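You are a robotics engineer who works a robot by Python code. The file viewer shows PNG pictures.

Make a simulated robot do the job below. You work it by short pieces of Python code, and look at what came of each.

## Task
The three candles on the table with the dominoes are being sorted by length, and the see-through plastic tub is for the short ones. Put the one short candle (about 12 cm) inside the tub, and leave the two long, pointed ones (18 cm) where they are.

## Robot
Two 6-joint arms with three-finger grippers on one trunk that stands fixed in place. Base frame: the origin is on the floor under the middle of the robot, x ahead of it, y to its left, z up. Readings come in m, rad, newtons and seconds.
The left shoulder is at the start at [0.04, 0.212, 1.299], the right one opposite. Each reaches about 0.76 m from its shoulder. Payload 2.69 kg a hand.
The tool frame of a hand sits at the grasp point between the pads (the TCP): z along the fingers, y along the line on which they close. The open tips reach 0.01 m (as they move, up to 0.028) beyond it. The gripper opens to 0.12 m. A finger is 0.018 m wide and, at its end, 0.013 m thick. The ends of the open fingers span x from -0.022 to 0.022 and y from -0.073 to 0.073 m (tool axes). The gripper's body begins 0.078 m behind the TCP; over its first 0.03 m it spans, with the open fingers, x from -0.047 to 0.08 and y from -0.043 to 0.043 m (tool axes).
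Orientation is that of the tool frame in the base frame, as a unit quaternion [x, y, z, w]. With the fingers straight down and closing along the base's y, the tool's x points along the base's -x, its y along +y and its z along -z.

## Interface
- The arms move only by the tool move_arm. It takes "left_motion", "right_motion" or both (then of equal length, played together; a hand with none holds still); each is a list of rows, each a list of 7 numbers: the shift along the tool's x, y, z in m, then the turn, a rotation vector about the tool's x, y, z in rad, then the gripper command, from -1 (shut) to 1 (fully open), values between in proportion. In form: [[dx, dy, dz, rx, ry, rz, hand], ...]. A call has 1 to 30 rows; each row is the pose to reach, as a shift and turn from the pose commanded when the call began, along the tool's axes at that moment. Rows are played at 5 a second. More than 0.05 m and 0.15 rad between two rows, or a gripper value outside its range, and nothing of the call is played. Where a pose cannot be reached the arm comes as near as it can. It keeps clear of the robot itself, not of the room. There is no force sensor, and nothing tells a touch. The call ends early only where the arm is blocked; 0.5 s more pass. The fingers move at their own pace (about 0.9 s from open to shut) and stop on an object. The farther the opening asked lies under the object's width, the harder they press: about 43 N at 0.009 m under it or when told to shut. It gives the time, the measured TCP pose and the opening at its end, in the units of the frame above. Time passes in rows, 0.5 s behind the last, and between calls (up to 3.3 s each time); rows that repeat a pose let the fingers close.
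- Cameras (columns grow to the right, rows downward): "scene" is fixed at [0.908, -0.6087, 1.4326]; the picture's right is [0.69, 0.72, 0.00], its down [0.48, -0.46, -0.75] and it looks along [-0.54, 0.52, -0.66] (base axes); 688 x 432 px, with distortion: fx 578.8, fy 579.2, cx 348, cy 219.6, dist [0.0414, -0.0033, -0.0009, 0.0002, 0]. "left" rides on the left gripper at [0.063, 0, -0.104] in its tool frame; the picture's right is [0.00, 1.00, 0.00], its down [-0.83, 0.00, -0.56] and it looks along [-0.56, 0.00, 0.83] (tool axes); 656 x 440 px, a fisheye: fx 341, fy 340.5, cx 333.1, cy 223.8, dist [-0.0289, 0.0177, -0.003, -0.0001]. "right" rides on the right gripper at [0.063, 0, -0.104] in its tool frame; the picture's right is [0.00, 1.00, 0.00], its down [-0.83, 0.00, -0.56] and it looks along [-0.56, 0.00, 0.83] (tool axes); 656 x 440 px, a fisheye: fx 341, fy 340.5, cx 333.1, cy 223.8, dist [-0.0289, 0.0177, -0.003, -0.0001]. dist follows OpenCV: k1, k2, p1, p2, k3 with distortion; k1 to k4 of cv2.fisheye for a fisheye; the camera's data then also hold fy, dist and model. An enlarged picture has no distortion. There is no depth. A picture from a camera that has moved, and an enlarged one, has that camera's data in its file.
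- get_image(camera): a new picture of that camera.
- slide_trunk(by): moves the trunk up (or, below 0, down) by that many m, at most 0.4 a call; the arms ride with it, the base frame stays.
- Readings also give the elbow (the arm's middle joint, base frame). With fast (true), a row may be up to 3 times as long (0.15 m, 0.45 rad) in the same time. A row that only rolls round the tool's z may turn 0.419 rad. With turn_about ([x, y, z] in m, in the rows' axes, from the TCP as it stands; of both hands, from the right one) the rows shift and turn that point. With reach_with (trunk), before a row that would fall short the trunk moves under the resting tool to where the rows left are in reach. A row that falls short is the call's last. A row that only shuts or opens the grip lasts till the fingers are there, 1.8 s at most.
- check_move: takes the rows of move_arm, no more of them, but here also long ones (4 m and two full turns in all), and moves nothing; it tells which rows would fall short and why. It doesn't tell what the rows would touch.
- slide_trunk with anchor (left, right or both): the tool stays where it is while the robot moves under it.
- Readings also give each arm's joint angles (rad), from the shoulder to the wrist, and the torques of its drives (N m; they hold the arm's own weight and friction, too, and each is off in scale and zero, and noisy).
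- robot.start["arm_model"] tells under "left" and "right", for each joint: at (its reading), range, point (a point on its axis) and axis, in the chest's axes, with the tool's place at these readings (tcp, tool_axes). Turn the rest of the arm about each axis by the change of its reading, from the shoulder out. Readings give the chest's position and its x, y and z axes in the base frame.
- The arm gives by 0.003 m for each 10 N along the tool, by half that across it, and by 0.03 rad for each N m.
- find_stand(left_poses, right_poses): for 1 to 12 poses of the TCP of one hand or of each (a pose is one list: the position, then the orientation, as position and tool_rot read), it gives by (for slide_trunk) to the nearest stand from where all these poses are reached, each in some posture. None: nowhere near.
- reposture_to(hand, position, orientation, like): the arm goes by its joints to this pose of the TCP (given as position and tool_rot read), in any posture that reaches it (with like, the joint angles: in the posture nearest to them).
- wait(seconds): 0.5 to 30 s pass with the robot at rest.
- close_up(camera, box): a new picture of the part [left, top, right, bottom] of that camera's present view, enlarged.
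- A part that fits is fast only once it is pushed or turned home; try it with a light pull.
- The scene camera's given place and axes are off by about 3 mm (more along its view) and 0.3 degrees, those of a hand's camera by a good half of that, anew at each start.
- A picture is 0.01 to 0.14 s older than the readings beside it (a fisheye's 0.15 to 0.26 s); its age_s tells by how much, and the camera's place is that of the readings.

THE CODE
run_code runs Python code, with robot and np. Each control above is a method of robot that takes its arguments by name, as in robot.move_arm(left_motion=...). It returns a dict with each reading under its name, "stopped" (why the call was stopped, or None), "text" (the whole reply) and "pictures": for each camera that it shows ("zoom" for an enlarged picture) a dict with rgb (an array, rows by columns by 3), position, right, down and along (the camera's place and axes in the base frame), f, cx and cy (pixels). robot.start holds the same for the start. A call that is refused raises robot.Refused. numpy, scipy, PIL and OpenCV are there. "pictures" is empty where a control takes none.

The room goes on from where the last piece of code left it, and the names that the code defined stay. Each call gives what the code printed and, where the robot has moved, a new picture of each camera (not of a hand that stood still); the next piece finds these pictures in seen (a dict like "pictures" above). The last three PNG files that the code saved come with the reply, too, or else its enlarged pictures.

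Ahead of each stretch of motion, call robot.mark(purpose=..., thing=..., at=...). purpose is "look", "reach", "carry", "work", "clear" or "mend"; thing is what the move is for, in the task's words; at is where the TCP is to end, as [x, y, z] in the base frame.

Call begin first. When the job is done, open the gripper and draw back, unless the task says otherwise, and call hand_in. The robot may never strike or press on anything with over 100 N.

Request:
begin()

```text
The code runs in /workdir/runs/start0.
time: 0.0
left_position: [0.5512, 0.2116, 0.9458]
left_tool_rot: [0.0, 1.0, 0.0, 0.0]
left_opening: 0.1202
left_joint angles: [1.082, 0.0, 0.0, 0.529, 0.0, -1.611, -0.002]
left_joint torques: [15.21, 1.86, -0.76, 5.29, -0.27, 0.04, 0.21]
left_elbow: [0.3091, 0.2108, 1.184]
right_position: [0.3678, -0.4091, 1.0534]
right_tool_rot: [0.0, 1.0, 0.0, 0.0]
right_opening: 0.12
right_joint angles: [-0.7, 2.346, 0.0, 1.761, 2.208, -0.747, 0.199]
right_joint torques: [9.22, 6.82, 0.62, -2.41, 0.08, 0.02, 0.02]
right_elbow: [0.1933, -0.4231, 1.4368]
trunk travel left (down, up): [-0.425, 0.072]
chest position: [0.0007, -0.0002, 1.2985]
chest axes: [[1.0, 0.0, -0.0002], [0.0, 1.0, 0.0001], [0.0002, -0.0001, 1.0]]
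at 0 s; pictures: scene, right, left
```

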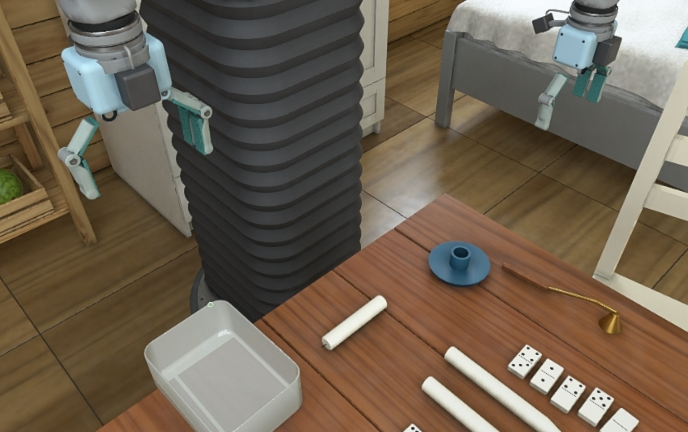

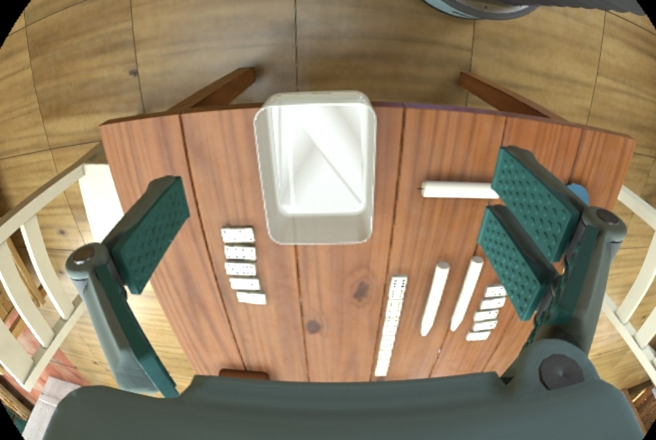

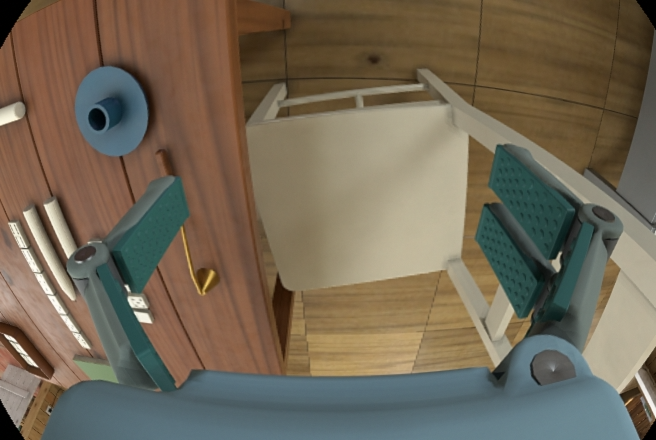

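```python
import numpy as np, cv2
from PIL import Image
S=robot.start
print(S.keys())
for c,p in S['pictures'].items():
    print(c,{k:(v if k!='rgb' else v.shape) for k,v in p.items()})
    Image.fromarray(p['rgb']).resize((p['rgb'].shape[1]*2,p['rgb'].shape[0]*2),Image.LANCZOS).save(f'{c}_0.png')
print(S['arm_model'])
```

```text
dict_keys(['stopped', 'text', 'time', 'left_position', 'left_tool_rot', 'left_opening', 'left_joint angles', 'left_joint torques', 'left_elbow', 'right_position', 'right_tool_rot', 'right_opening', 'right_joint angles', 'right_joint torques', 'right_elbow', 'trunk travel left (down, up)', 'chest position', 'chest axes', 'pictures', 'arm_model'])
scene {'position': array([ 0.908 , -0.6087,  1.4326]), 'right': array([0.6913, 0.7226, 0.    ]), 'down': array([ 0.4789, -0.4581, -0.7488]), 'along': array([-0.5411,  0.5176, -0.6628]), 'f': 578.8, 'cx': 348.0, 'cy': 219.6, 'fy': 579.2, 'dist': array([ 0.0414, -0.0033, -0.0009,  0.0002,  0.    ]), 'model': 'radial', 'age_s': 0.042, 'rgb': (432, 688, 3)}
right {'position': array([ 0.3053, -0.4083,  1.1584]), 'right': array([-0.0048,  1.    ,  0.0012]), 'down': array([0.8303, 0.0033, 0.5573]), 'along': array([ 0.5573,  0.0036, -0.8303]), 'f': 341.0, 'cx': 333.1, 'cy': 223.8, 'fy': 340.5, 'dist': array([-0.0289,  0.0177, -0.003 , -0.0001]), 'model': 'fisheye', 'age_s': 0.193, 'rgb': (440, 656, 3)}
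left {'position': array([0.4892, 0.2134, 1.0507]), 'right': array([ 0.0063,  1.    , -0.0018]), 'down': array([ 0.8309, -0.0042,  0.5564]), 'along': array([ 0.5564, -0.0049, -0.8309]), 'f': 341.0, 'cx': 333.1, 'cy': 223.8, 'fy': 340.5, 'dist': array([-0.0289,  0.0177, -0.003 , -0.0001]), 'model': 'fisheye', 'age_s': 0.19, 'rgb': (440, 656, 3)}
{'left': {'at': [1.0821, -0.00017, 0.0, 0.52814, -0.00087, -1.61024, -0.00105], 'range': [[-1.15192, 2.96706], [-0.40143, 2.56563], [0.0, 0.0], [0.03491, 2.51327], [-2.86234, 2.86234], [-2.00713, 2.00713], [-3.00197, 3.00197]], 'point': [[0.0397, 0.1475, 0.0001], [0.0397, 0.2122, 0.0001], [0.1174, 0.2122, -0.0412], [0.3116, 0.2121, -0.113], [0.3891, 0.2121, -0.1377], [0.5514, 0.2121, -0.1312], [0.5514, 0.2121, -0.1862]], 'axis': [[0.0, -1.0, 0.0001], [0.4693, 0.0001, 0.8831], [0.0, 0.0, 0.0], [-0.0002, -1.0, 0.0002], [-0.9992, 0.0002, -0.0397], [-0.0002, -1.0, -0.0006], [-0.0002, -0.0006, 1.0]], 'slides': [False, False, False, False, False, False, False], 'tcp': [0.5514, 0.2122, -0.3516], 'tool_axes': [[-1.0, 0.0012, -0.0002], [0.0012, 1.0, 0.0006], [0.0002, 0.0006, -1.0]]}, 'right': {'at': [-0.69953, 2.34555, 0.0, 1.76069, 2.20767, -0.74752, 0.19932], 'range': [[-1.15192, 2.96706], [-0.40143, 2.56563], [0.0, 0.0], [0.03491, 2.51327], [-2.86234, 2.86234], [-2.00713, 2.00713], [-3.00197, 3.00197]], 'point': [[0.0397, -0.1472, 0.0001], [0.0397, -0.2119, 0.0001], [0.0793, -0.2747, 0.0472], [0.1929, -0.4214, 0.1392], [0.2601, -0.4305, 0.0944], [0.3684, -0.4086, -0.0247], [0.3684, -0.4086, -0.0797]], 'axis': [[0.0, -1.0, 0.0001], [-0.7653, 0.0001, 0.6437], [0.0, 0.0, 0.0], [0.46, 0.6996, 0.5468], [0.6665, 0.1349, -0.7332], [0.1981, -0.9802, -0.0002], [0.0003, 0.0003, -1.0]], 'slides': [False, False, False, False, False, False, False], 'tcp':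 [0.3684, -0.4085, -0.2451], 'tool_axes': [[-1.0, -0.0001, -0.0003], [-0.0001, 1.0, 0.0003], [0.0003, 0.0003, -1.0]]}}
at 0 s; pictures: scene_0.png, right_0.png, left_0.png
```

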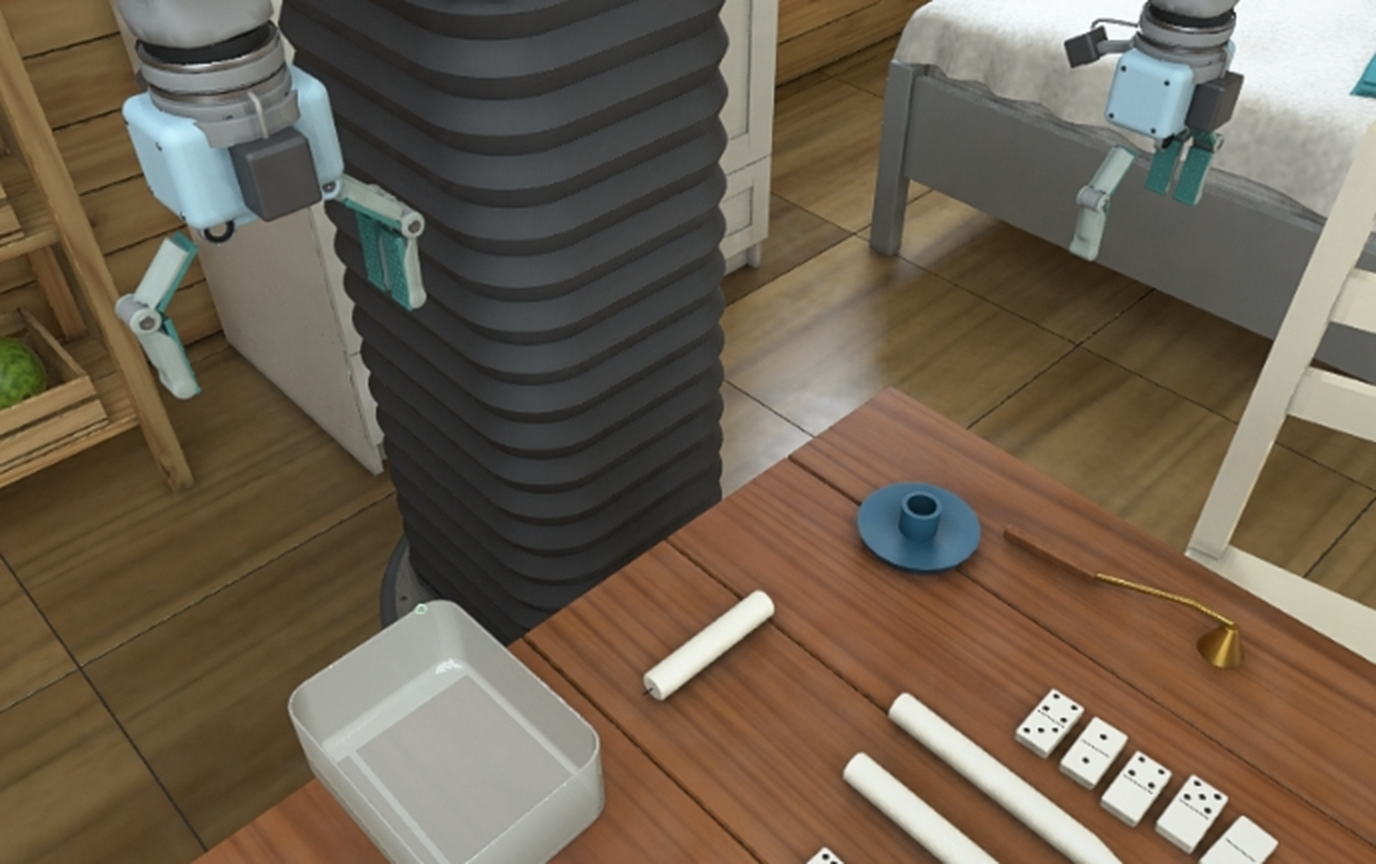

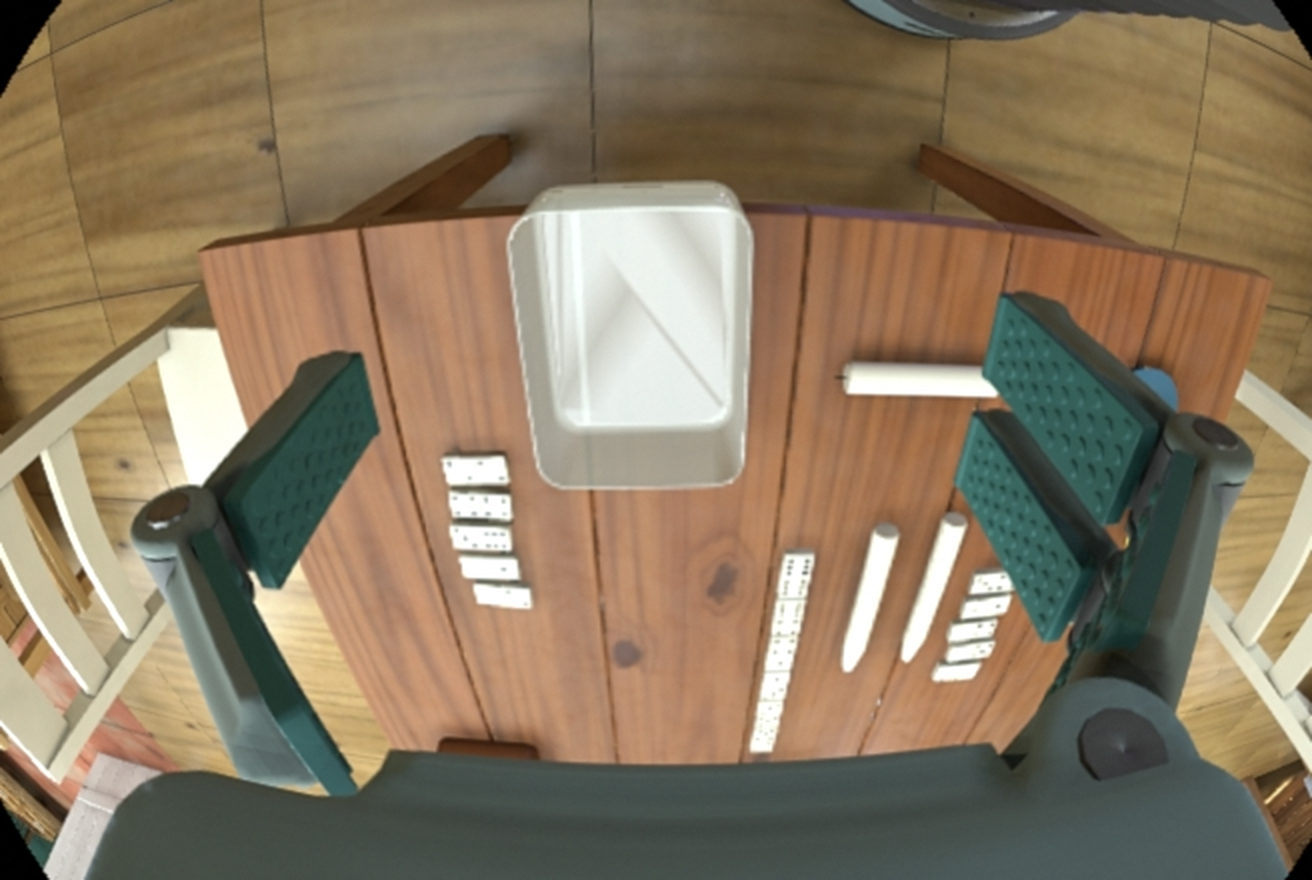

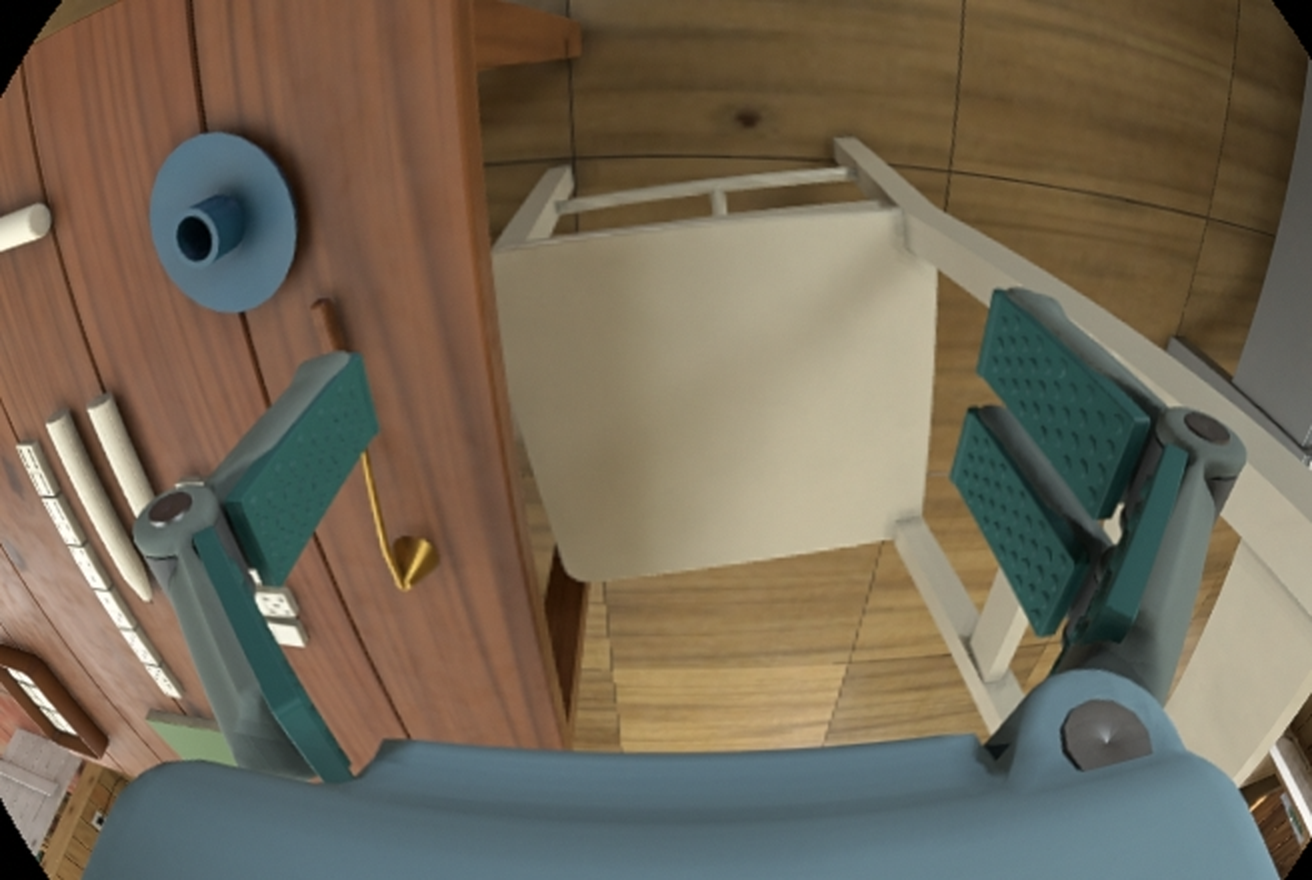

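```python
from scipy.spatial.transform import Rotation as R
def ray(p,u,v):
    K=np.array([[p['f'],0,p['cx']],[0,p.get('fy',p['f']),p['cy']],[0,0,1.]])
    pt=np.array([[[u,v]]],float)
    m=p.get('model')
    if m=='fisheye': x,y=cv2.fisheye.undistortPoints(pt,K,np.array(p['dist'],float))[0,0]
    elif m=='radial': x,y=cv2.undistortPoints(pt,K,np.array(p['dist'],float))[0,0]
    else: x,y=(u-p['cx'])/p['f'],(v-p['cy'])/p.get('fy',p['f'])
    d=x*p['right']+y*p['down']+p['along']
    return np.array(p['position']),d/np.linalg.norm(d)
def proj(p,X):
    X=np.atleast_2d(X)-p['position']
    C=np.stack([X@p['right'],X@p['down'],X@p['along']],1)
    K=np.array([[p['f'],0,p['cx']],[0,p.get('fy',p['f']),p['cy']],[0,0,1.]])
    m=p.get('model')
    if m=='fisheye': return cv2.fisheye.projectPoints(C[None],np.zeros(3),np.zeros(3),K,np.array(p['dist'],float))[0][0]
    d=np.array(p['dist'],float) if m=='radial' else np.zeros(5)
    return cv2.projectPoints(C,np.zeros(3),np.zeros(3),K,d)[0][:,0]
def tri(*rs):
    A=np.zeros((3,3));b=np.zeros(3)
    for o,d in rs:
        M=np.eye(3)-np.outer(d,d);A+=M;b+=M@o
    X=np.linalg.solve(A,b)
    return X,[round(float(np.linalg.norm(np.cross(X-o,d))),4) for o,d in rs]
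def onz(r,z):
    o,d=r;return o+d*(z-o[2])/d[2]
Z={}
def cu(name,cam,box):
    r=robot.close_up(camera=cam,box=box);p=r['pictures']['zoom'];Z[name]=p
    Image.fromarray(p['rgb']).save(name+'.png');print(name,p['rgb'].shape,p['f'],p.get('model'))
cu('s_c','scene',[305,280,405,360])
cu('r_c','right',[405,150,505,230])
cu('l_c','left',[0,75,80,140])
```

```text
s_c (433, 688, 3) 3144.2 None
r_c (656, 656, 3) 1863.3 None
l_c (656, 656, 3) 849.7 None
at 0 s; pictures: s_c.png, r_c.png, l_c.png
```

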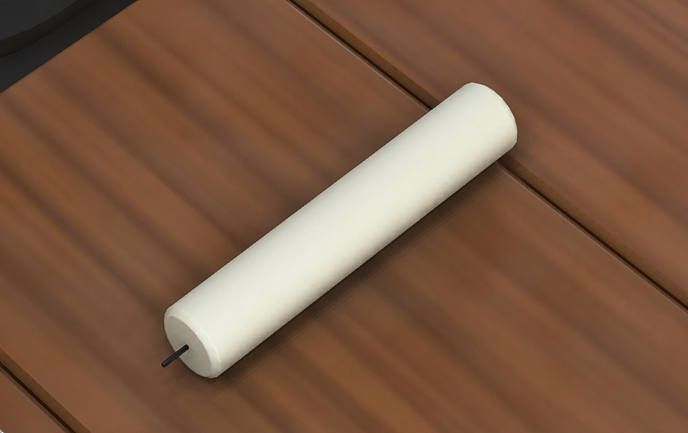

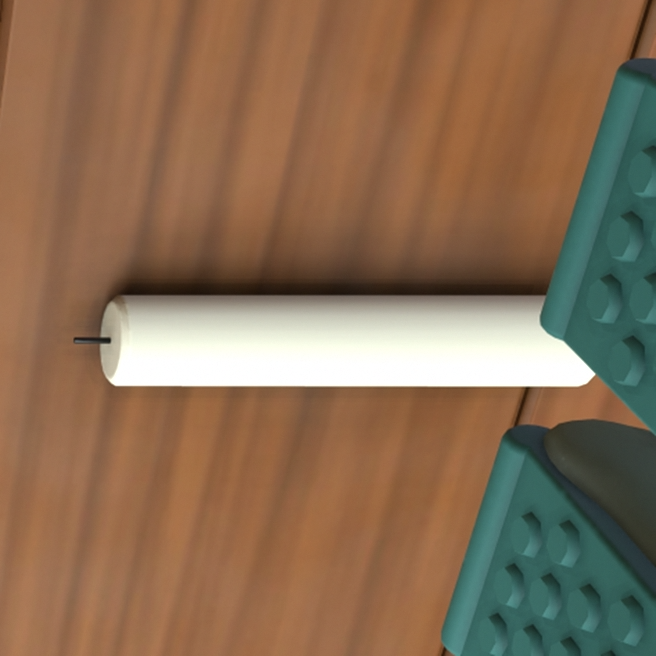

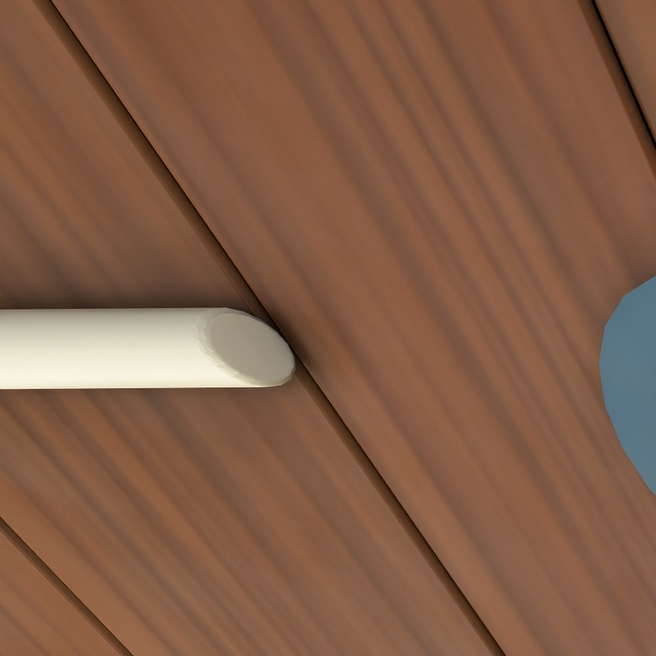

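```python
for k in Z: print(k,{a:b for a,b in Z[k].items() if a!='rgb'})
print('wick tip',tri(ray(Z['s_c'],163,365),ray(Z['r_c'],74,341)))
print('wick base',tri(ray(Z['s_c'],187,347),ray(Z['r_c'],110,340.5)))
print('far end',tri(ray(Z['s_c'],493,116),ray(Z['l_c'],249,347)))
cu('s_t','scene',[130,285,320,432])
cu('r_t','right',[235,80,395,255])
cu('s_l','scene',[400,330,688,432])
```

```text
s_c {'position': array([ 0.908 , -0.6087,  1.4326]), 'right': array([0.6913, 0.7226, 0.    ]), 'down': array([ 0.4789, -0.4581, -0.7488]), 'along': array([-0.5411,  0.5176, -0.6628]), 'f': 3144.2, 'cx': 306.1, 'cy': -327.9, 'age_s': 0.042}
r_c {'position': array([ 0.3053, -0.4083,  1.1584]), 'right': array([-0.0048,  1.    ,  0.0012]), 'down': array([0.8303, 0.0033, 0.5573]), 'along': array([ 0.5573,  0.0036, -0.8303]), 'f': 1863.3, 'cx': -399.8, 'cy': 536.0, 'age_s': 0.193}
l_c {'position': array([0.4892, 0.2134, 1.0507]), 'right': array([ 0.0063,  1.    , -0.0018]), 'down': array([ 0.8309, -0.0042,  0.5564]), 'along': array([ 0.5564, -0.0049, -0.8309]), 'f': 849.7, 'cx': 1472.0, 'cy': 792.5, 'age_s': 0.19}
wick tip (array([ 0.52173712, -0.29030494,  0.74801948]), [0.001, 0.001])
wick base (array([ 0.52164516, -0.28152554,  0.74773548]), [0.0012, 0.0012])
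far end (array([ 0.5216265 , -0.16960759,  0.75158141]), [0.003, 0.003])
s_t (433, 688, 3) 1715.0 None
r_t (656, 656, 3) 1168.1 None
s_l (433, 688, 3) 1405.7 None
at 0 s; pictures: s_t.png, r_t.png, s_l.png
```

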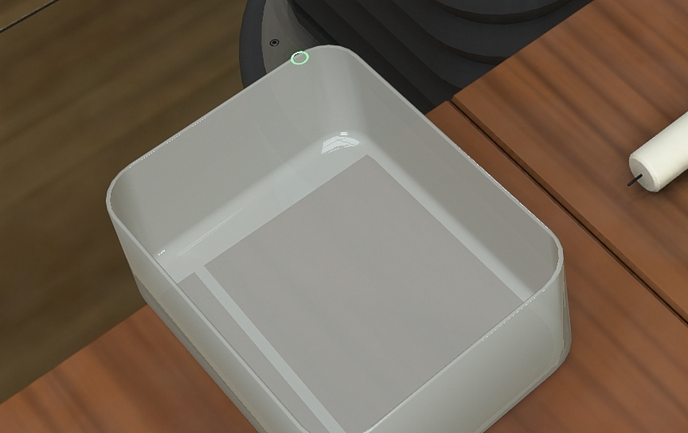

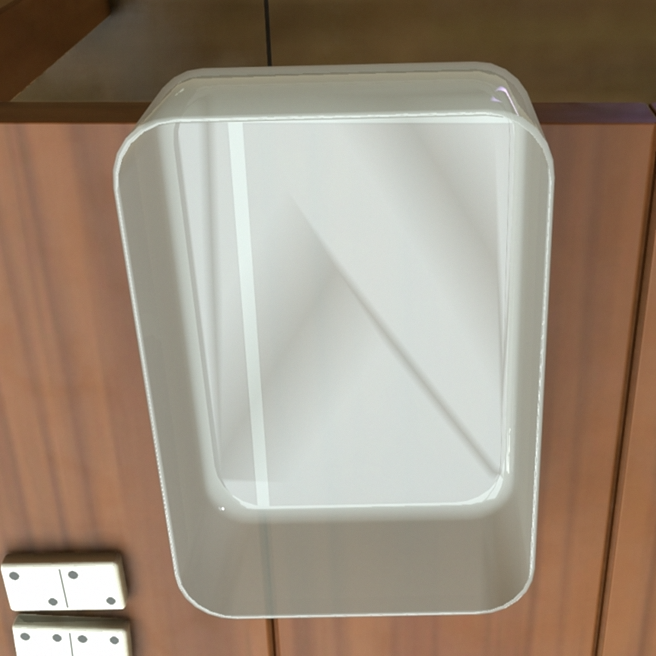

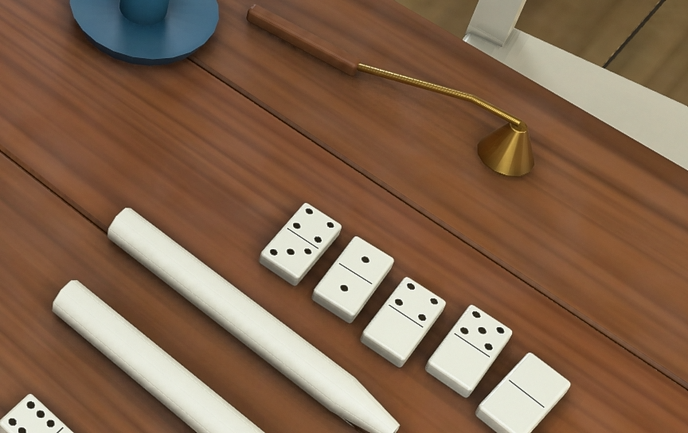

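```python
from scipy.optimize import least_squares
rim_r=[(200,115),(330,114),(470,113),(520,121),(548,150),(552,190),(546,330),(537,500),(532,580),(515,605),(480,614),(350,616),(230,617),(195,608),(175,575),(150,410),(130,280),(115,185),(122,150),(150,122)]
rim_s=[(200,119),(270,70),(325,45),(350,51),(420,114),(490,177),(550,232),(562,258),(550,284),(470,348),(400,404),(140,250),(200,320),(108,200),(120,173),(150,152)]
def sd(P,x):
    cx,cy,a,b,r,th=x[:6]
    c,s=np.cos(th),np.sin(th)
    q=np.abs((P[:,:2]-[cx,cy])@np.array([[c,-s],[s,c]]))-[a-r,b-r]
    return np.linalg.norm(np.maximum(q,0),axis=1)+np.minimum(q.max(1),0)-r
def res(x):
    P=np.array([onz(ray(Z['r_t'],*u),x[6]) for u in rim_r]+[onz(ray(Z['s_t'],*u),x[6]) for u in rim_s])
    return sd(P,x)
o=least_squares(res,[0.5,-0.44,0.09,0.07,0.02,0,0.8]);print(o.x.round(4),np.round(o.fun*1000,1))
tub=o.x
# table
print('groove end', tri(ray(Z['s_t'],452,101),ray(S['pictures']['right'],403.5,107)))
for u in [(50,122),(620,125)]: print('edge',onz(ray(Z['r_t'],*u),0.737))
for u in [(0,405),(100,333),(550,32)]: print('edge s',onz(ray(Z['s_t'],*u),0.737))
print('tub bottom near',[onz(ray(Z['r_t'],*u),0.745).round(3) for u in [(330,65),(330,507),(190,300),(512,300)]])
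pr=S['pictures']['right']
print('long1',[onz(ray(pr,*u),0.748).round(3) for u in [(443,265),(424,335)]])
print('long2',[onz(ray(pr,*u),0.748).round(3) for u in [(477,260),(453,330)]])
for u in [(250,295),(250,386),(540,295),(540,386)]: print(onz(ray(Z['r_c'],*u),0.748))
o_,d1=ray(Z['r_c'],300,295);_,d2=ray(Z['r_c'],300,386)
print('diam',np.arccos(d1@d2)*np.linalg.norm(onz(ray(Z['r_c'],300,340),0.748)-o_))
```

```text
[ 0.4819 -0.4253  0.0902  0.0652  0.0185  0.0234  0.8074] [ 1.8  1.4  0.9  0.4  0.5  0.4  0.9  1.1  1.3  2.1  1.   1.   0.6  1.1
  0.3  0.1  0.2  0.3  0.1  1.  -1.2  0.4 -1.2 -1.1 -1.  -0.8 -1.  -1.4
 -1.  -1.5 -1.9 -0.2  0.3 -2.1 -1.6 -1.3]
groove end (array([ 0.41042046, -0.31567274,  0.73154484]), [0.001, 0.001])
edge [ 0.41055849 -0.529182    0.737     ]
edge [ 0.41067869 -0.32987955  0.737     ]
edge s [ 0.4119792  -0.56332079  0.737     ]
edge s [ 0.41025417 -0.51389235  0.737     ]
edge s [ 0.41326863 -0.25073227  0.737     ]
tub bottom near [array([ 0.39 , -0.43 ,  0.745]), array([ 0.564, -0.435,  0.745]), array([ 0.473, -0.485,  0.745]), array([ 0.472, -0.365,  0.745])]
long1 [array([ 0.662, -0.224,  0.748]), array([ 0.852, -0.221,  0.748])]
long2 [array([ 0.653, -0.163,  0.748]), array([ 0.842, -0.16 ,  0.748])]
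[ 0.50925021 -0.24817859  0.748     ]
[ 0.53462083 -0.24312085  0.748     ]
[ 0.50895246 -0.17731436  0.748     ]
[ 0.53431923 -0.17005014  0.748     ]
diam 0.02244783941721739
at 0 s; pictures: none, as the robot has not moved
```

```python
R0=R.from_quat([0,1,0,0])
def Rz(a): return R.from_euler('z',a)*R0
for sg in (1,-1):
    q=Rz(sg*np.pi/2).as_quat(); print(sg,Rz(sg*np.pi/2).as_matrix().round(2).T)
    poses=[[0.5216,-0.2255,0.767,*q],[0.5216,-0.2255,0.87,*q],[0.49,-0.426,0.87,0,1,0,0],[0.49,-0.426,0.772,0,1,0,0],[0.49,-0.426,0.93,0,1,0,0]]
    r=robot.find_stand(right_poses=poses);print(r['text'])
pl=S['pictures']['left']
print('table left edge',[onz(ray(pl,*u),0.736).round(3) for u in [(236,20),(243,130),(280,360)]])
print('seat',[onz(ray(pl,*u),0.45).round(3) for u in [(250,128),(450,105),(460,255),(290,288)]])
print('chair post',tri(ray(Z['s_l'],490,40),ray(pl,455,120)), tri(ray(Z['s_l'],490,40),ray(pl,455,262)))
M=S['arm_model']['right']
def fk(q,chest):
    T=np.eye(4);el=None
    for i in range(7):
        ax=np.array(M['axis'][i]);
        if i==3: el=T[:3,:3]@np.array(M['point'][3])+T[:3,3]+chest
        if np.linalg.norm(ax)<.5: continue
        Rm=R.from_rotvec(ax/np.linalg.norm(ax)*(q[i]-M['at'][i])).as_matrix();p=np.array(M['point'][i])
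        A=np.eye(4);A[:3,:3]=Rm;A[:3,3]=p-Rm@p;T=T@A
    return T[:3,:3]@np.array(M['tcp'])+T[:3,3]+chest, T[:3,:3]@np.array(M['tool_axes']).T, el
def ik(p,Rr,q0,chest):
    idx=[0,1,3,4,5,6]
    def f(x):
        q=np.zeros(7);q[idx]=x;P,Q,_=fk(q,chest)
        return np.r_[P-p,0.2*(R.from_matrix(Q)*Rr.inv()).as_rotvec()]
    o=least_squares(f,np.array(q0)[idx]);q=np.zeros(7);q[idx]=o.x
    return q,np.abs(o.fun).max()
for dz in (-0.13,-0.16,-0.2):
  for sg in (1,-1):
    ch=np.array([0,0,1.2985+dz]);q=np.array(S['right_joint angles'])
    W=[(np.array([0.368,-0.409,1.053+dz]),0),(np.array([0.5216,-0.2255,0.83]),sg*np.pi/2),(np.array([0.5216,-0.2255,0.767]),sg*np.pi/2),(np.array([0.5216,-0.2255,0.87]),sg*np.pi/2),(np.array([0.49,-0.426,0.87]),0),(np.array([0.49,-0.426,0.772]),0)]
    print(dz,sg)
    for a,b in zip(W[:-1],W[1:]):
        for t in np.linspace(0,1,9)[1:]:
            q,e=ik(a[0]+(b[0]-a[0])*t,Rz(a[1]+(b[1]-a[1])*t),q,ch)
        print('  ',b[0],q.round(2),round(e,4),fk(q,ch)[2].round(2))
```

```text
1 [[-0. -1. -0.]
 [-1.  0.  0.]
 [ 0.  0. -1.]]
by: None
-1 [[-0.  1.  0.]
 [ 1.  0.  0.]
 [ 0.  0. -1.]]
by: None
table left edge [array([0.479, 0.126, 0.736]), array([0.588, 0.124, 0.736]), array([0.974, 0.121, 0.736])]
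seat [array([0.675, 0.056, 0.45 ]), array([0.628, 0.428, 0.45 ]), array([0.983, 0.513, 0.45 ]), array([1.083, 0.102, 0.45 ])]
chair post (array([0.65490779, 0.43906307, 0.45445644]), [0.0006, 0.0006]) (array([0.72962887, 0.30906748, 0.6821121 ]), [0.0838, 0.0838])
-0.13 1
   [ 0.5216 -0.2255  0.83  ] [-1.37  3.11  0.    0.98  3.13 -0.79 -1.59] 0.0 [ 0.33 -0.22  1.2 ]
   [ 0.5216 -0.2255  0.767 ] [-1.59  3.11  0.    0.76  3.14 -0.79 -1.6 ] 0.0 [ 0.33 -0.22  1.14]
   [ 0.5216 -0.2255  0.87  ] [-1.26  3.11  0.    1.05  3.13 -0.83 -1.59] 0.0 [ 0.33 -0.22  1.23]
   [ 0.49  -0.426  0.87 ] [-1.3   2.66  0.    0.89  2.99 -0.93 -0.37] 0.0 [ 0.3  -0.35  1.21]
   [ 0.49  -0.426  0.772] [-1.69  2.71  0.    0.51  3.2  -0.95 -0.46] 0.0 [ 0.3  -0.33  1.11]
-0.13 -1
   [ 0.5216 -0.2255  0.83  ] [-1.37  3.11  0.    0.98  3.13 -0.79  1.55] 0.0 [ 0.33 -0.22  1.2 ]
   [ 0.5216 -0.2255  0.767 ] [-1.59  3.11  0.    0.76  3.14 -0.79  1.54] 0.0 [ 0.33 -0.22  1.14]
   [ 0.5216 -0.2255  0.87  ] [-1.26  3.11  0.    1.06  3.13 -0.83  1.55] 0.0 [ 0.33 -0.22  1.23]
   [ 0.49  -0.426  0.87 ] [-1.3   2.66  0.    0.89  2.99 -0.93 -0.37] 0.0 [ 0.3  -0.35  1.21]
   [ 0.49  -0.426  0.772] [-1.69  2.71  0.    0.51  3.2  -0.95 -0.46] 0.0 [ 0.3  -0.33  1.11]
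-0.16 1
   [ 0.5216 -0.2255  0.83  ] [-1.29  3.11  0.    1.04  3.13 -0.82 -1.59] 0.0 [ 0.33 -0.22  1.19]
   [ 0.5216 -0.2255  0.767 ] [-1.48  3.11  0.    0.88  3.14 -0.78 -1.6 ] 0.0 [ 0.33 -0.22  1.14]
   [ 0.5216 -0.2255  0.87  ] [-1.18  3.11  0.    1.09  3.13 -0.87 -1.59] 0.0 [ 0.32 -0.22  1.22]
   [ 0.49  -0.426  0.87 ] [-1.21  2.66  0.    0.93  2.94 -0.97 -0.35] 0.0 [ 0.29 -0.35  1.2 ]
   [ 0.49  -0.426  0.772] [-1.54  2.69  0.    0.69  3.13 -0.9  -0.44] 0.0 [ 0.3  -0.34  1.12]
-0.16 -1
   [ 0.5216 -0.2255  0.83  ] [-1.29  3.11  0.    1.04  3.13 -0.82  1.55] 0.0 [ 0.33 -0.22  1.19]
   [ 0.5216 -0.2255  0.767 ] [-1.48  3.11  0.    0.88  3.14 -0.78  1.54] 0.0 [ 0.33 -0.22  1.14]
   [ 0.5216 -0.2255  0.87  ] [-1.18  3.11  0.    1.09  3.13 -0.87  1.55] 0.0 [ 0.32 -0.22  1.22]
   [ 0.49  -0.426  0.87 ] [-1.21  2.66  0.    0.93  2.94 -0.97 -0.35] 0.0 [ 0.29 -0.35  1.2 ]
   [ 0.49  -0.426  0.772] [-1.54  2.69  0.    0.69  3.13 -0.9  -0.44] 0.0 [ 0.3  -0.34  1.12]
-0.2 1
   [ 0.5216 -0.2255  0.83  ] [-1.18  3.11  0.    1.09  3.13 -0.87 -1.59] 0.0 [ 0.32 -0.22  1.18]
   [ 0.5216 -0.2255  0.767 ] [-1.35  3.11  0.    0.99  3.13 -0.8  -1.59] 0.0 [ 0.33 -0.22  1.13]
   [ 0.5216 -0.2255  0.87  ] [-1.09  3.11  0.    1.11  3.12 -0.94 -1.59] 0.0 [ 0.31 -0.22  1.21]
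   [ 0.49  -0.426  0.87 ] [-1.11  2.65  0.    0.95  2.9  -1.04 -0.32] 0.0 [ 0.28 -0.35  1.19]
   [ 0.49  -0.426  0.772] [-1.39  2.67  0.    0.83  3.04 -0.91 -0.4 ] 0.0 [ 0.3  -0.34  1.12]
-0.2 -1
   [ 0.5216 -0.2255  0.83  ] [-1.18  3.11  0.    1.09  3.13 -0.87  1.55] 0.0 [ 0.32 -0.22  1.18]
   [ 0.5216 -0.2255  0.767 ] [-1.35  3.11  0.    0.99  3.13 -0.79  1.55] 0.0 [ 0.33 -0.22  1.13]
   [ 0.5216 -0.2255  0.87  ] [-1.09  3.11  0.    1.11  3.12 -0.94  1.55] 0.0 [ 0.31 -0.22  1.21]
   [ 0.49  -0.426  0.87 ] [-1.11  2.65  0.    0.95  2.9  -1.04 -0.32] 0.0 [ 0.28 -0.35  1.19]
   [ 0.49  -0.426  0.772] [-1.39  2.67  0.    0.83  3.04 -0.91 -0.4 ] 0.0 [ 0.3  -0.34  1.12]
at 0 s; pictures: scene
```

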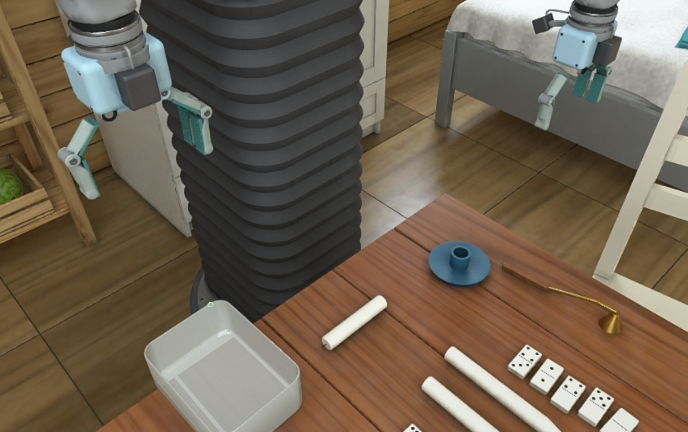

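```python
idx=[0,1,3,4,5,6]
lo=np.array(M['range'])[idx,0];hi=np.array(M['range'])[idx,1]
rng=np.random.default_rng(0)
def ikb(p,Rr,q0,chest):
    def f(x):
        q=np.zeros(7);q[idx]=x;P,Q,_=fk(q,chest)
        return np.r_[P-p,0.2*(R.from_matrix(Q)*Rr.inv()).as_rotvec()]
    o=least_squares(f,np.clip(np.array(q0)[idx],lo+1e-4,hi-1e-4),bounds=(lo,hi),max_nfev=60);q=np.zeros(7);q[idx]=o.x
    return q,np.abs(o.fun).max()
def allik(p,Rr,chest,n=14):
    out=[]
    for _ in range(n):
        q0=np.zeros(7);q0[idx]=rng.uniform(lo,hi)
        q,e=ikb(np.array(p),Rr,q0,chest)
        if e<5e-4 and not any(np.abs(q-o).max()<0.05 for o in out): out.append(q)
    return out
P={'grasp':([0.5216,-0.2255,0.767],np.pi/2),'grasp-':([0.5216,-0.2255,0.767],-np.pi/2),'up':([0.5216,-0.2255,0.87],np.pi/2),'over':([0.49,-0.426,0.87],0),'in':([0.49,-0.426,0.772],0)}
for k,(p,a) in P.items():
    print(k,robot.find_stand(right_poses=[[*p,*Rz(a).as_quat()]])['text'])
for dz in (-0.14,-0.22,-0.3):
    print('dz',dz)
    for k,(p,a) in P.items():
        if k=='grasp-': continue
        ch=np.array([0,0,1.2985+dz])
        print(' ',k,[(q.round(2).tolist(),fk(q,ch)[2].round(2).tolist()) for q in allik(p,Rz(a),ch,10)])
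```

```text
grasp by: -0.2
grasp- by: -0.2
up by: -0.1
over by: None
in by: None
dz -0.14
  grasp [([0.87, 0.03, 0.0, 0.8, 0.02, -1.67, -1.59], [0.28, -0.22, 0.99])]
  up []
  over [([0.97, 0.48, 0.0, 0.9, 0.28, -1.92, -0.31], [0.27, -0.35, 1.03]), ([0.97, 0.48, 0.0, 0.9, -2.86, 1.92, 2.83], [0.27, -0.35, 1.03])]
  in [([0.93, 0.44, 0.0, 0.58, 0.26, -1.56, -0.36], [0.27, -0.34, 1.02])]
dz -0.22
  grasp [([0.92, 0.03, 0.0, 1.03, 0.02, -1.95, -1.59], [0.29, -0.22, 0.92])]
  up []
  over []
  in [([0.95, 0.48, 0.0, 0.87, 0.28, -1.86, -0.31], [0.27, -0.35, 0.95]), ([0.95, 0.48, 0.0, 0.87, -2.86, 1.86, 2.83], [0.27, -0.35, 0.95])]
dz -0.3
  grasp []
  up []
  over []
  in []
at 0 s; pictures: scene
```

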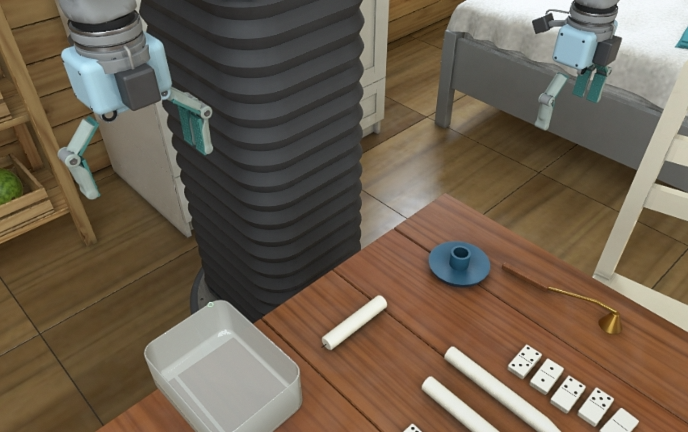

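```python
q0=np.array(S['right_joint angles']);ch0=np.array([0,0,1.2985])
seed=[0.9,0.03,0,0.8,0,-1.7,-1.59]
for zh in (0.93,0.96):
    qh,e=ikb(np.array([0.5216,-0.2255,zh]),Rz(np.pi/2),seed,ch0);print(zh,qh.round(2),e)
for t in np.linspace(0,1,11):
    p,Q,el=fk(q0+(qh-q0)*t,ch0);print(round(t,1),p.round(3),Q[:,2].round(2),el.round(2))
for dz in (-0.12,-0.135,-0.15):
    ch=np.array([0,0,1.2985+dz]);q=np.array(seed);print(dz)
    for p,a in [([0.5216,-0.2255,0.767],90),([0.5216,-0.2255,0.84],90),([0.515,-0.26,0.87],75),([0.505,-0.32,0.875],45),([0.485,-0.426,0.87],0),([0.485,-0.426,0.772],0),([0.485,-0.426,0.90],0)]:
        q,e=ikb(np.array(p),Rz(np.radians(a)),q,ch);print('  ',p,q.round(2),round(e,4))
# chair on the right
print('right chair',[onz(ray(pr,*u),0.45).round(2) for u in [(85,165),(108,165),(98,240)]])
```

```text
0.93 [ 0.87  0.03  0.    0.89  0.02 -1.76 -1.59] 4.055970640194767e-14
0.96 [ 0.89  0.03  0.    0.98  0.02 -1.87 -1.59] 1.6244388524018906e-09
0.0 [ 0.368 -0.408  1.053] [ 0.  0. -1.] [ 0.19 -0.42  1.44]
0.1 [ 0.375 -0.471  1.072] [ 0.12 -0.03 -0.99] [ 0.14 -0.46  1.41]
0.2 [ 0.37  -0.526  1.073] [ 0.21 -0.07 -0.97] [ 0.1  -0.49  1.37]
0.3 [ 0.362 -0.566  1.055] [ 0.26 -0.11 -0.96] [ 0.07 -0.5   1.32]
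0.4 [ 0.358 -0.585  1.02 ] [ 0.28 -0.12 -0.95] [ 0.06 -0.5   1.25]
0.5 [ 0.366 -0.578  0.975] [ 0.26 -0.11 -0.96] [ 0.08 -0.48  1.19]
0.6 [ 0.387 -0.544  0.933] [ 0.23 -0.07 -0.97] [ 0.11 -0.45  1.14]
0.7 [ 0.421 -0.484  0.903] [ 0.17 -0.02 -0.98] [ 0.15 -0.41  1.11]
0.8 [ 0.46  -0.406  0.896] [ 0.11  0.02 -0.99] [ 0.2  -0.35  1.1 ]
0.9 [ 0.496 -0.317  0.915] [ 0.05  0.03 -1.  ] [ 0.25 -0.29  1.11]
1.0 [ 0.522 -0.225  0.96 ] [ 0.  0. -1.] [ 0.29 -0.22  1.14]
-0.12
   [0.5216, -0.2255, 0.767] [ 0.88  0.03  0.    0.71  0.02 -1.58 -1.59] 0.0
   [0.5216, -0.2255, 0.84] [ 0.89  0.03  0.    0.98  0.02 -1.87 -1.59] 0.0
   [0.515, -0.26, 0.87] [ 0.9   0.11  0.    1.08  0.08 -1.98 -1.37] 0.0
   [0.505, -0.32, 0.875] [ 0.89  0.25  0.    1.09  0.17 -1.99 -0.91] 0.0
   [0.485, -0.426, 0.87] [ 0.92  0.48  0.    0.92  0.3  -1.88 -0.3 ] 0.0
   [0.485, -0.426, 0.772] [ 0.91  0.43  0.    0.53  0.26 -1.49 -0.37] 0.0
   [0.485, -0.426, 0.9] [ 0.96  0.49  0.    0.97  0.3  -1.97 -0.3 ] 0.0
-0.135
   [0.5216, -0.2255, 0.767] [ 0.87  0.03  0.    0.78  0.02 -1.65 -1.59] 0.0
   [0.5216, -0.2255, 0.84] [ 0.91  0.03  0.    1.01  0.02 -1.92 -1.59] 0.0
   [0.515, -0.26, 0.87] [ 0.93  0.11  0.    1.07  0.07 -2.01 -1.37] 0.003
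   [0.505, -0.32, 0.875] [ 0.93  0.26  0.    1.07  0.17 -2.01 -0.92] 0.0041
   [0.485, -0.426, 0.87] [ 0.94  0.49  0.    0.94  0.3  -1.92 -0.3 ] 0.0
   [0.485, -0.426, 0.772] [ 0.89  0.44  0.    0.64  0.27 -1.57 -0.35] 0.0
   [0.485, -0.426, 0.9] [ 0.98  0.5   0.    0.98  0.3  -2.01 -0.3 ] 0.0
-0.15
   [0.5216, -0.2255, 0.767] [ 0.87  0.03  0.    0.85  0.02 -1.71 -1.59] 0.0
   [0.5216, -0.2255, 0.84] [ 0.93  0.03  0.    1.04  0.02 -1.96 -1.59] 0.0
   [0.515, -0.26, 0.87] [ 0.98  0.11  0.    1.01  0.07 -2.01 -1.37] 0.0095
   [0.505, -0.32, 0.875] [ 0.98  0.26  0.    1.01  0.16 -2.01 -0.93] 0.0105
   [0.485, -0.426, 0.87] [ 0.96  0.49  0.    0.97  0.3  -1.97 -0.3 ] 0.0
   [0.485, -0.426, 0.772] [ 0.88  0.45  0.    0.71  0.28 -1.64 -0.34] 0.0
   [0.485, -0.426, 0.9] [ 1.04  0.49  0.    0.92  0.27 -2.01 -0.32] 0.0049
right chair [array([ 0.59, -1.09,  0.45]), array([ 0.6 , -1.  ,  0.45]), array([ 0.85, -1.15,  0.45])]
at 0 s; pictures: none, as the robot has not moved
```

```python
ph=np.array([0.5216,-0.2255,0.945])
qh,e=ikb(ph,Rz(np.pi/2),seed,ch0)
robot.mark(purpose='reach',thing='short candle',at=[0.5216,-0.2255,0.767])
try:
    r=robot.reposture_to(hand='right',position=ph.tolist(),orientation=Rz(np.pi/2).as_quat().tolist(),like=qh.tolist())
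    print(r['text'])
except robot.Refused as ex: print('refused',ex)
```

```text
time: 3.6
left_position: [0.5515, 0.2113, 0.9457]
left_tool_rot: [0.0, 1.0, 0.001, 0.0]
left_opening: 0.1202
left_joint angles: [1.087, 0.0, 0.0, 0.506, -0.002, -1.593, 0.0]
left_joint torques: [15.44, 2.25, -0.85, 5.16, -0.26, 0.04, 0.21]
left_elbow: [0.3121, 0.2122, 1.1879]
right_position: [0.5217, -0.2261, 0.9449]
right_tool_rot: [0.708, -0.706, -0.001, 0.0]
right_opening: 0.12
right_joint angles: [0.883, 0.03, 0.0, 0.925, 0.023, -1.81, -1.59]
right_joint torques: [13.78, 0.73, 0.5, 4.75, 0.1, -0.1, 0.06]
right_elbow: [0.2837, -0.2195, 1.1351]
trunk travel left (down, up): [-0.425, 0.072]
chest position: [0.0006, -0.0003, 1.3003]
chest axes: [[1.0, 0.0, -0.0002], [0.0, 1.0, 0.0002], [0.0002, -0.0002, 1.0]]
at 4 s; pictures: scene, right
```

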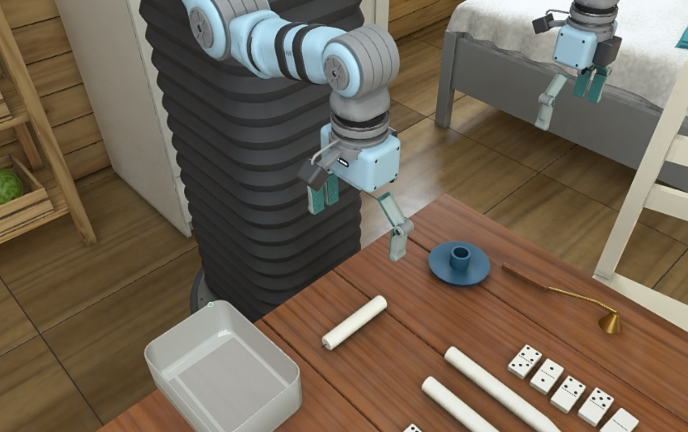

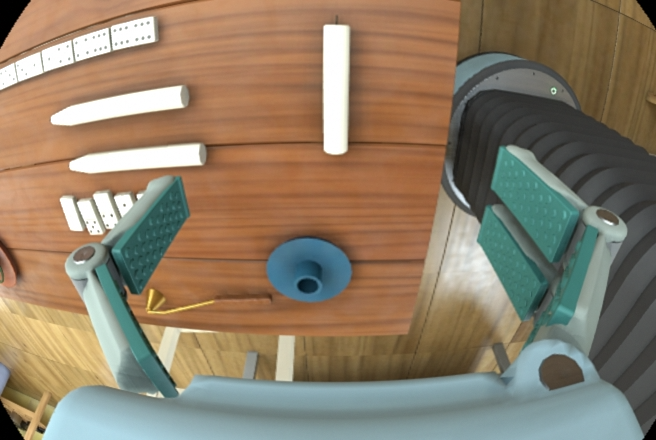

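```python
cu('r_c2','right',[265,10,410,165])
p1=seen['right']
print({k:v for k,v in p1.items() if k!='rgb'})
```

```text
r_c2 (656, 656, 3) 1137.3 None
{'position': array([ 0.5222, -0.2889,  1.0502]), 'right': array([-1.    , -0.0061,  0.0042]), 'down': array([-0.0027,  0.8291,  0.5591]), 'along': array([-0.0069,  0.5591, -0.8291]), 'f': 341.0, 'cx': 333.1, 'cy': 223.8, 'fy': 340.5, 'dist': array([-0.0289,  0.0177, -0.003 , -0.0001]), 'model': 'fisheye', 'age_s': 0.216}
at 4 s; pictures: r_c2.png
```

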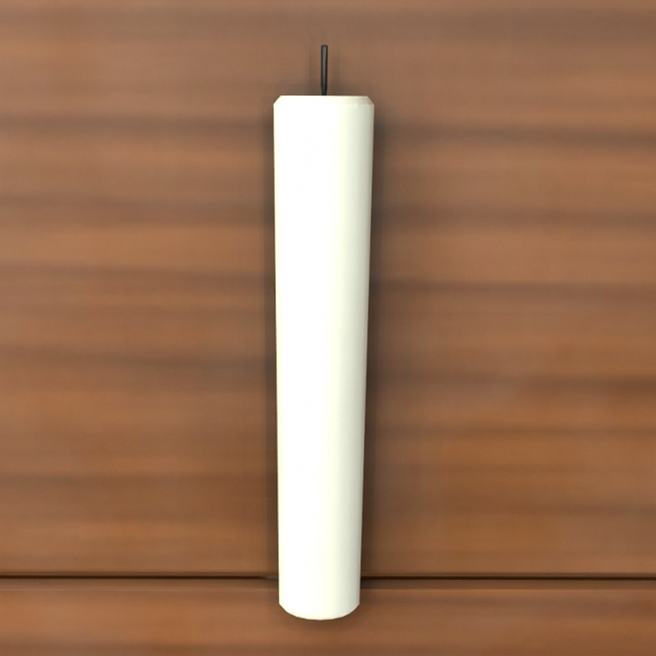

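```python
print('wick tip',tri(ray(Z['r_c2'],324,46),ray(Z['r_c'],74,341)),tri(ray(Z['r_c2'],324,46),ray(Z['s_c'],163,365)))
print([onz(ray(Z['r_c2'],*u),z).round(4) for u,z in [((274,110),.748),((374,110),.748),((279,600),.748),((360,600),.748),((324,96),.748),((319,619),.758)]])
r=robot.slide_trunk(by=-0.125);print(r['text'])
```

```text
wick tip (array([ 0.51699434, -0.29438458,  0.75952556]), [0.002, 0.002]) (array([ 0.51996881, -0.29399127,  0.74866268]), [0.0032, 0.0032])
[array([ 0.5288, -0.2847,  0.748 ]), array([ 0.5066, -0.2849,  0.748 ]), array([ 0.5287, -0.1706,  0.748 ]), array([ 0.5061, -0.1707,  0.748 ]), array([ 0.5177, -0.2874,  0.748 ]), array([ 0.5177, -0.1691,  0.758 ])]
time: 5.7
left_position: [0.5521, 0.2116, 0.8225]
left_tool_rot: [0.0, 1.0, 0.001, 0.0]
left_opening: 0.1202
left_joint angles: [1.079, 0.0, 0.0, 0.541, -0.002, -1.62, -0.002]
left_joint torques: [15.31, 1.7, -0.83, 5.54, -0.27, 0.05, 0.22]
left_elbow: [0.313, 0.21, 1.0601]
right_position: [0.5223, -0.2255, 0.8192]
right_tool_rot: [-0.707, 0.707, -0.001, 0.0]
right_opening: 0.12
right_joint angles: [0.881, 0.028, 0.0, 0.942, 0.017, -1.822, -1.588]
right_joint torques: [13.79, -0.01, 0.6, 4.42, -0.01, 0.06, 0.03]
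right_elbow: [0.285, -0.2188, 1.0057]
trunk travel left (down, up): [-0.3, 0.197]
chest position: [-0.0003, 0.0003, 1.1722]
chest axes: [[1.0, 0.0, -0.0001], [0.0, 1.0, 0.0], [0.0001, 0.0, 1.0]]
at 6 s; pictures: scene, right, left
```

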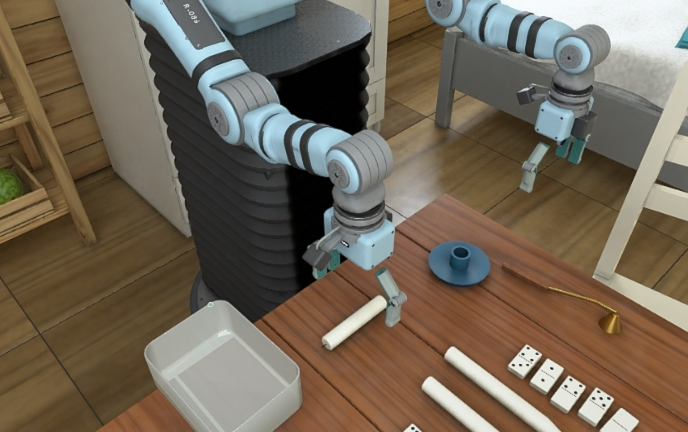

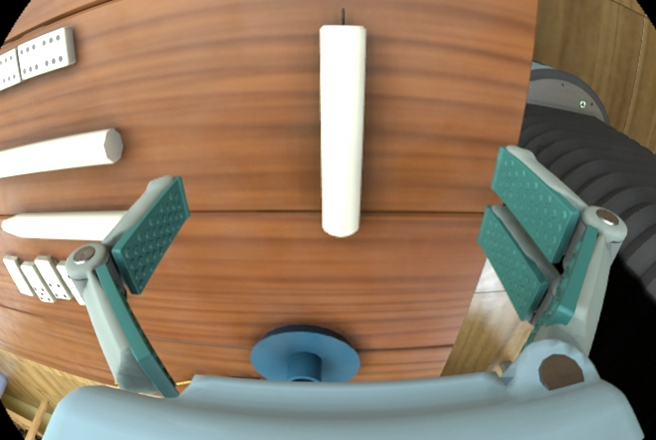

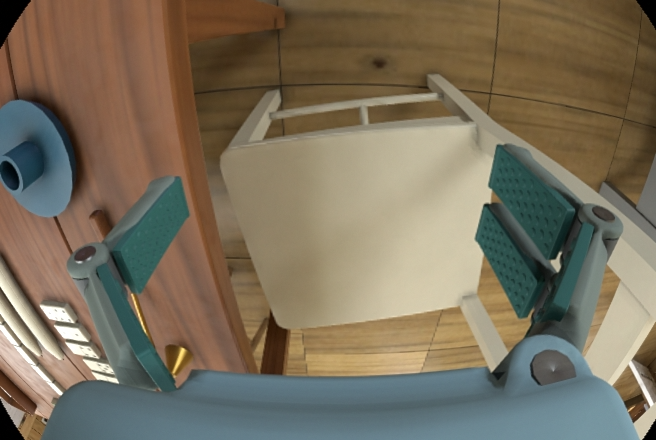

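```python
p2=seen['right']
cu('r_c3','right',[225,0,465,245])
def edges(p,v):
    g=p['rgb'][v-2:v+3].astype(float).mean(0)[:,2]
    c=int(np.argmax(np.convolve(g>170,np.ones(41),'same')))
    bg=np.median(g[[c-140,c-130,c+130,c+140]]); 
    out=[]
    for s in (-1,1):
        i=c
        while g[i]>115:i+=s
        out.append(i-s*(115-g[i])/(g[i-s]-g[i]))
    return out
for n,vs in (('r_c2',(130,350,580)),('r_c3',(160,350,560))):
    for v in vs:
        a,b=edges(Z[n],v);o_,d1=ray(Z[n],a,v);_,d2=ray(Z[n],b,v)
        e1=d1*[1,0,1];e2=d2*[1,0,1];e1/=np.linalg.norm(e1);e2/=np.linalg.norm(e2)
        print(n,v,round(a,1),round(b,1),'half angle',np.arccos(e1@e2)/2,'cam z',o_[2],onz(ray(Z[n],(a+b)/2,v),0.748).round(4))
```

```text
r_c3 (656, 656, 3) 725.4 None
r_c2 130 273.1 372.5 half angle 0.036866661741144974 cam z 1.0502 [ 0.5179 -0.281   0.748 ]
r_c2 350 275.7 366.1 half angle 0.03687825797411072 cam z 1.0502 [ 0.5178 -0.2353  0.748 ]
r_c2 580 278.3 359.1 half angle 0.03686080029121292 cam z 1.0502 [ 0.5177 -0.1764  0.748 ]
r_c3 160 261.1 370.4 half angle 0.06401061911111688 cam z 0.9259 [ 0.5179 -0.2818  0.748 ]
r_c3 350 264.9 360.5 half angle 0.06391081999539275 cam z 0.9259 [ 0.5178 -0.2432  0.748 ]
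r_c3 560 268.9 349.6 half angle 0.06389714732897515 cam z 0.9259 [ 0.5177 -0.1857  0.748 ]
at 6 s; pictures: r_c3.png
```

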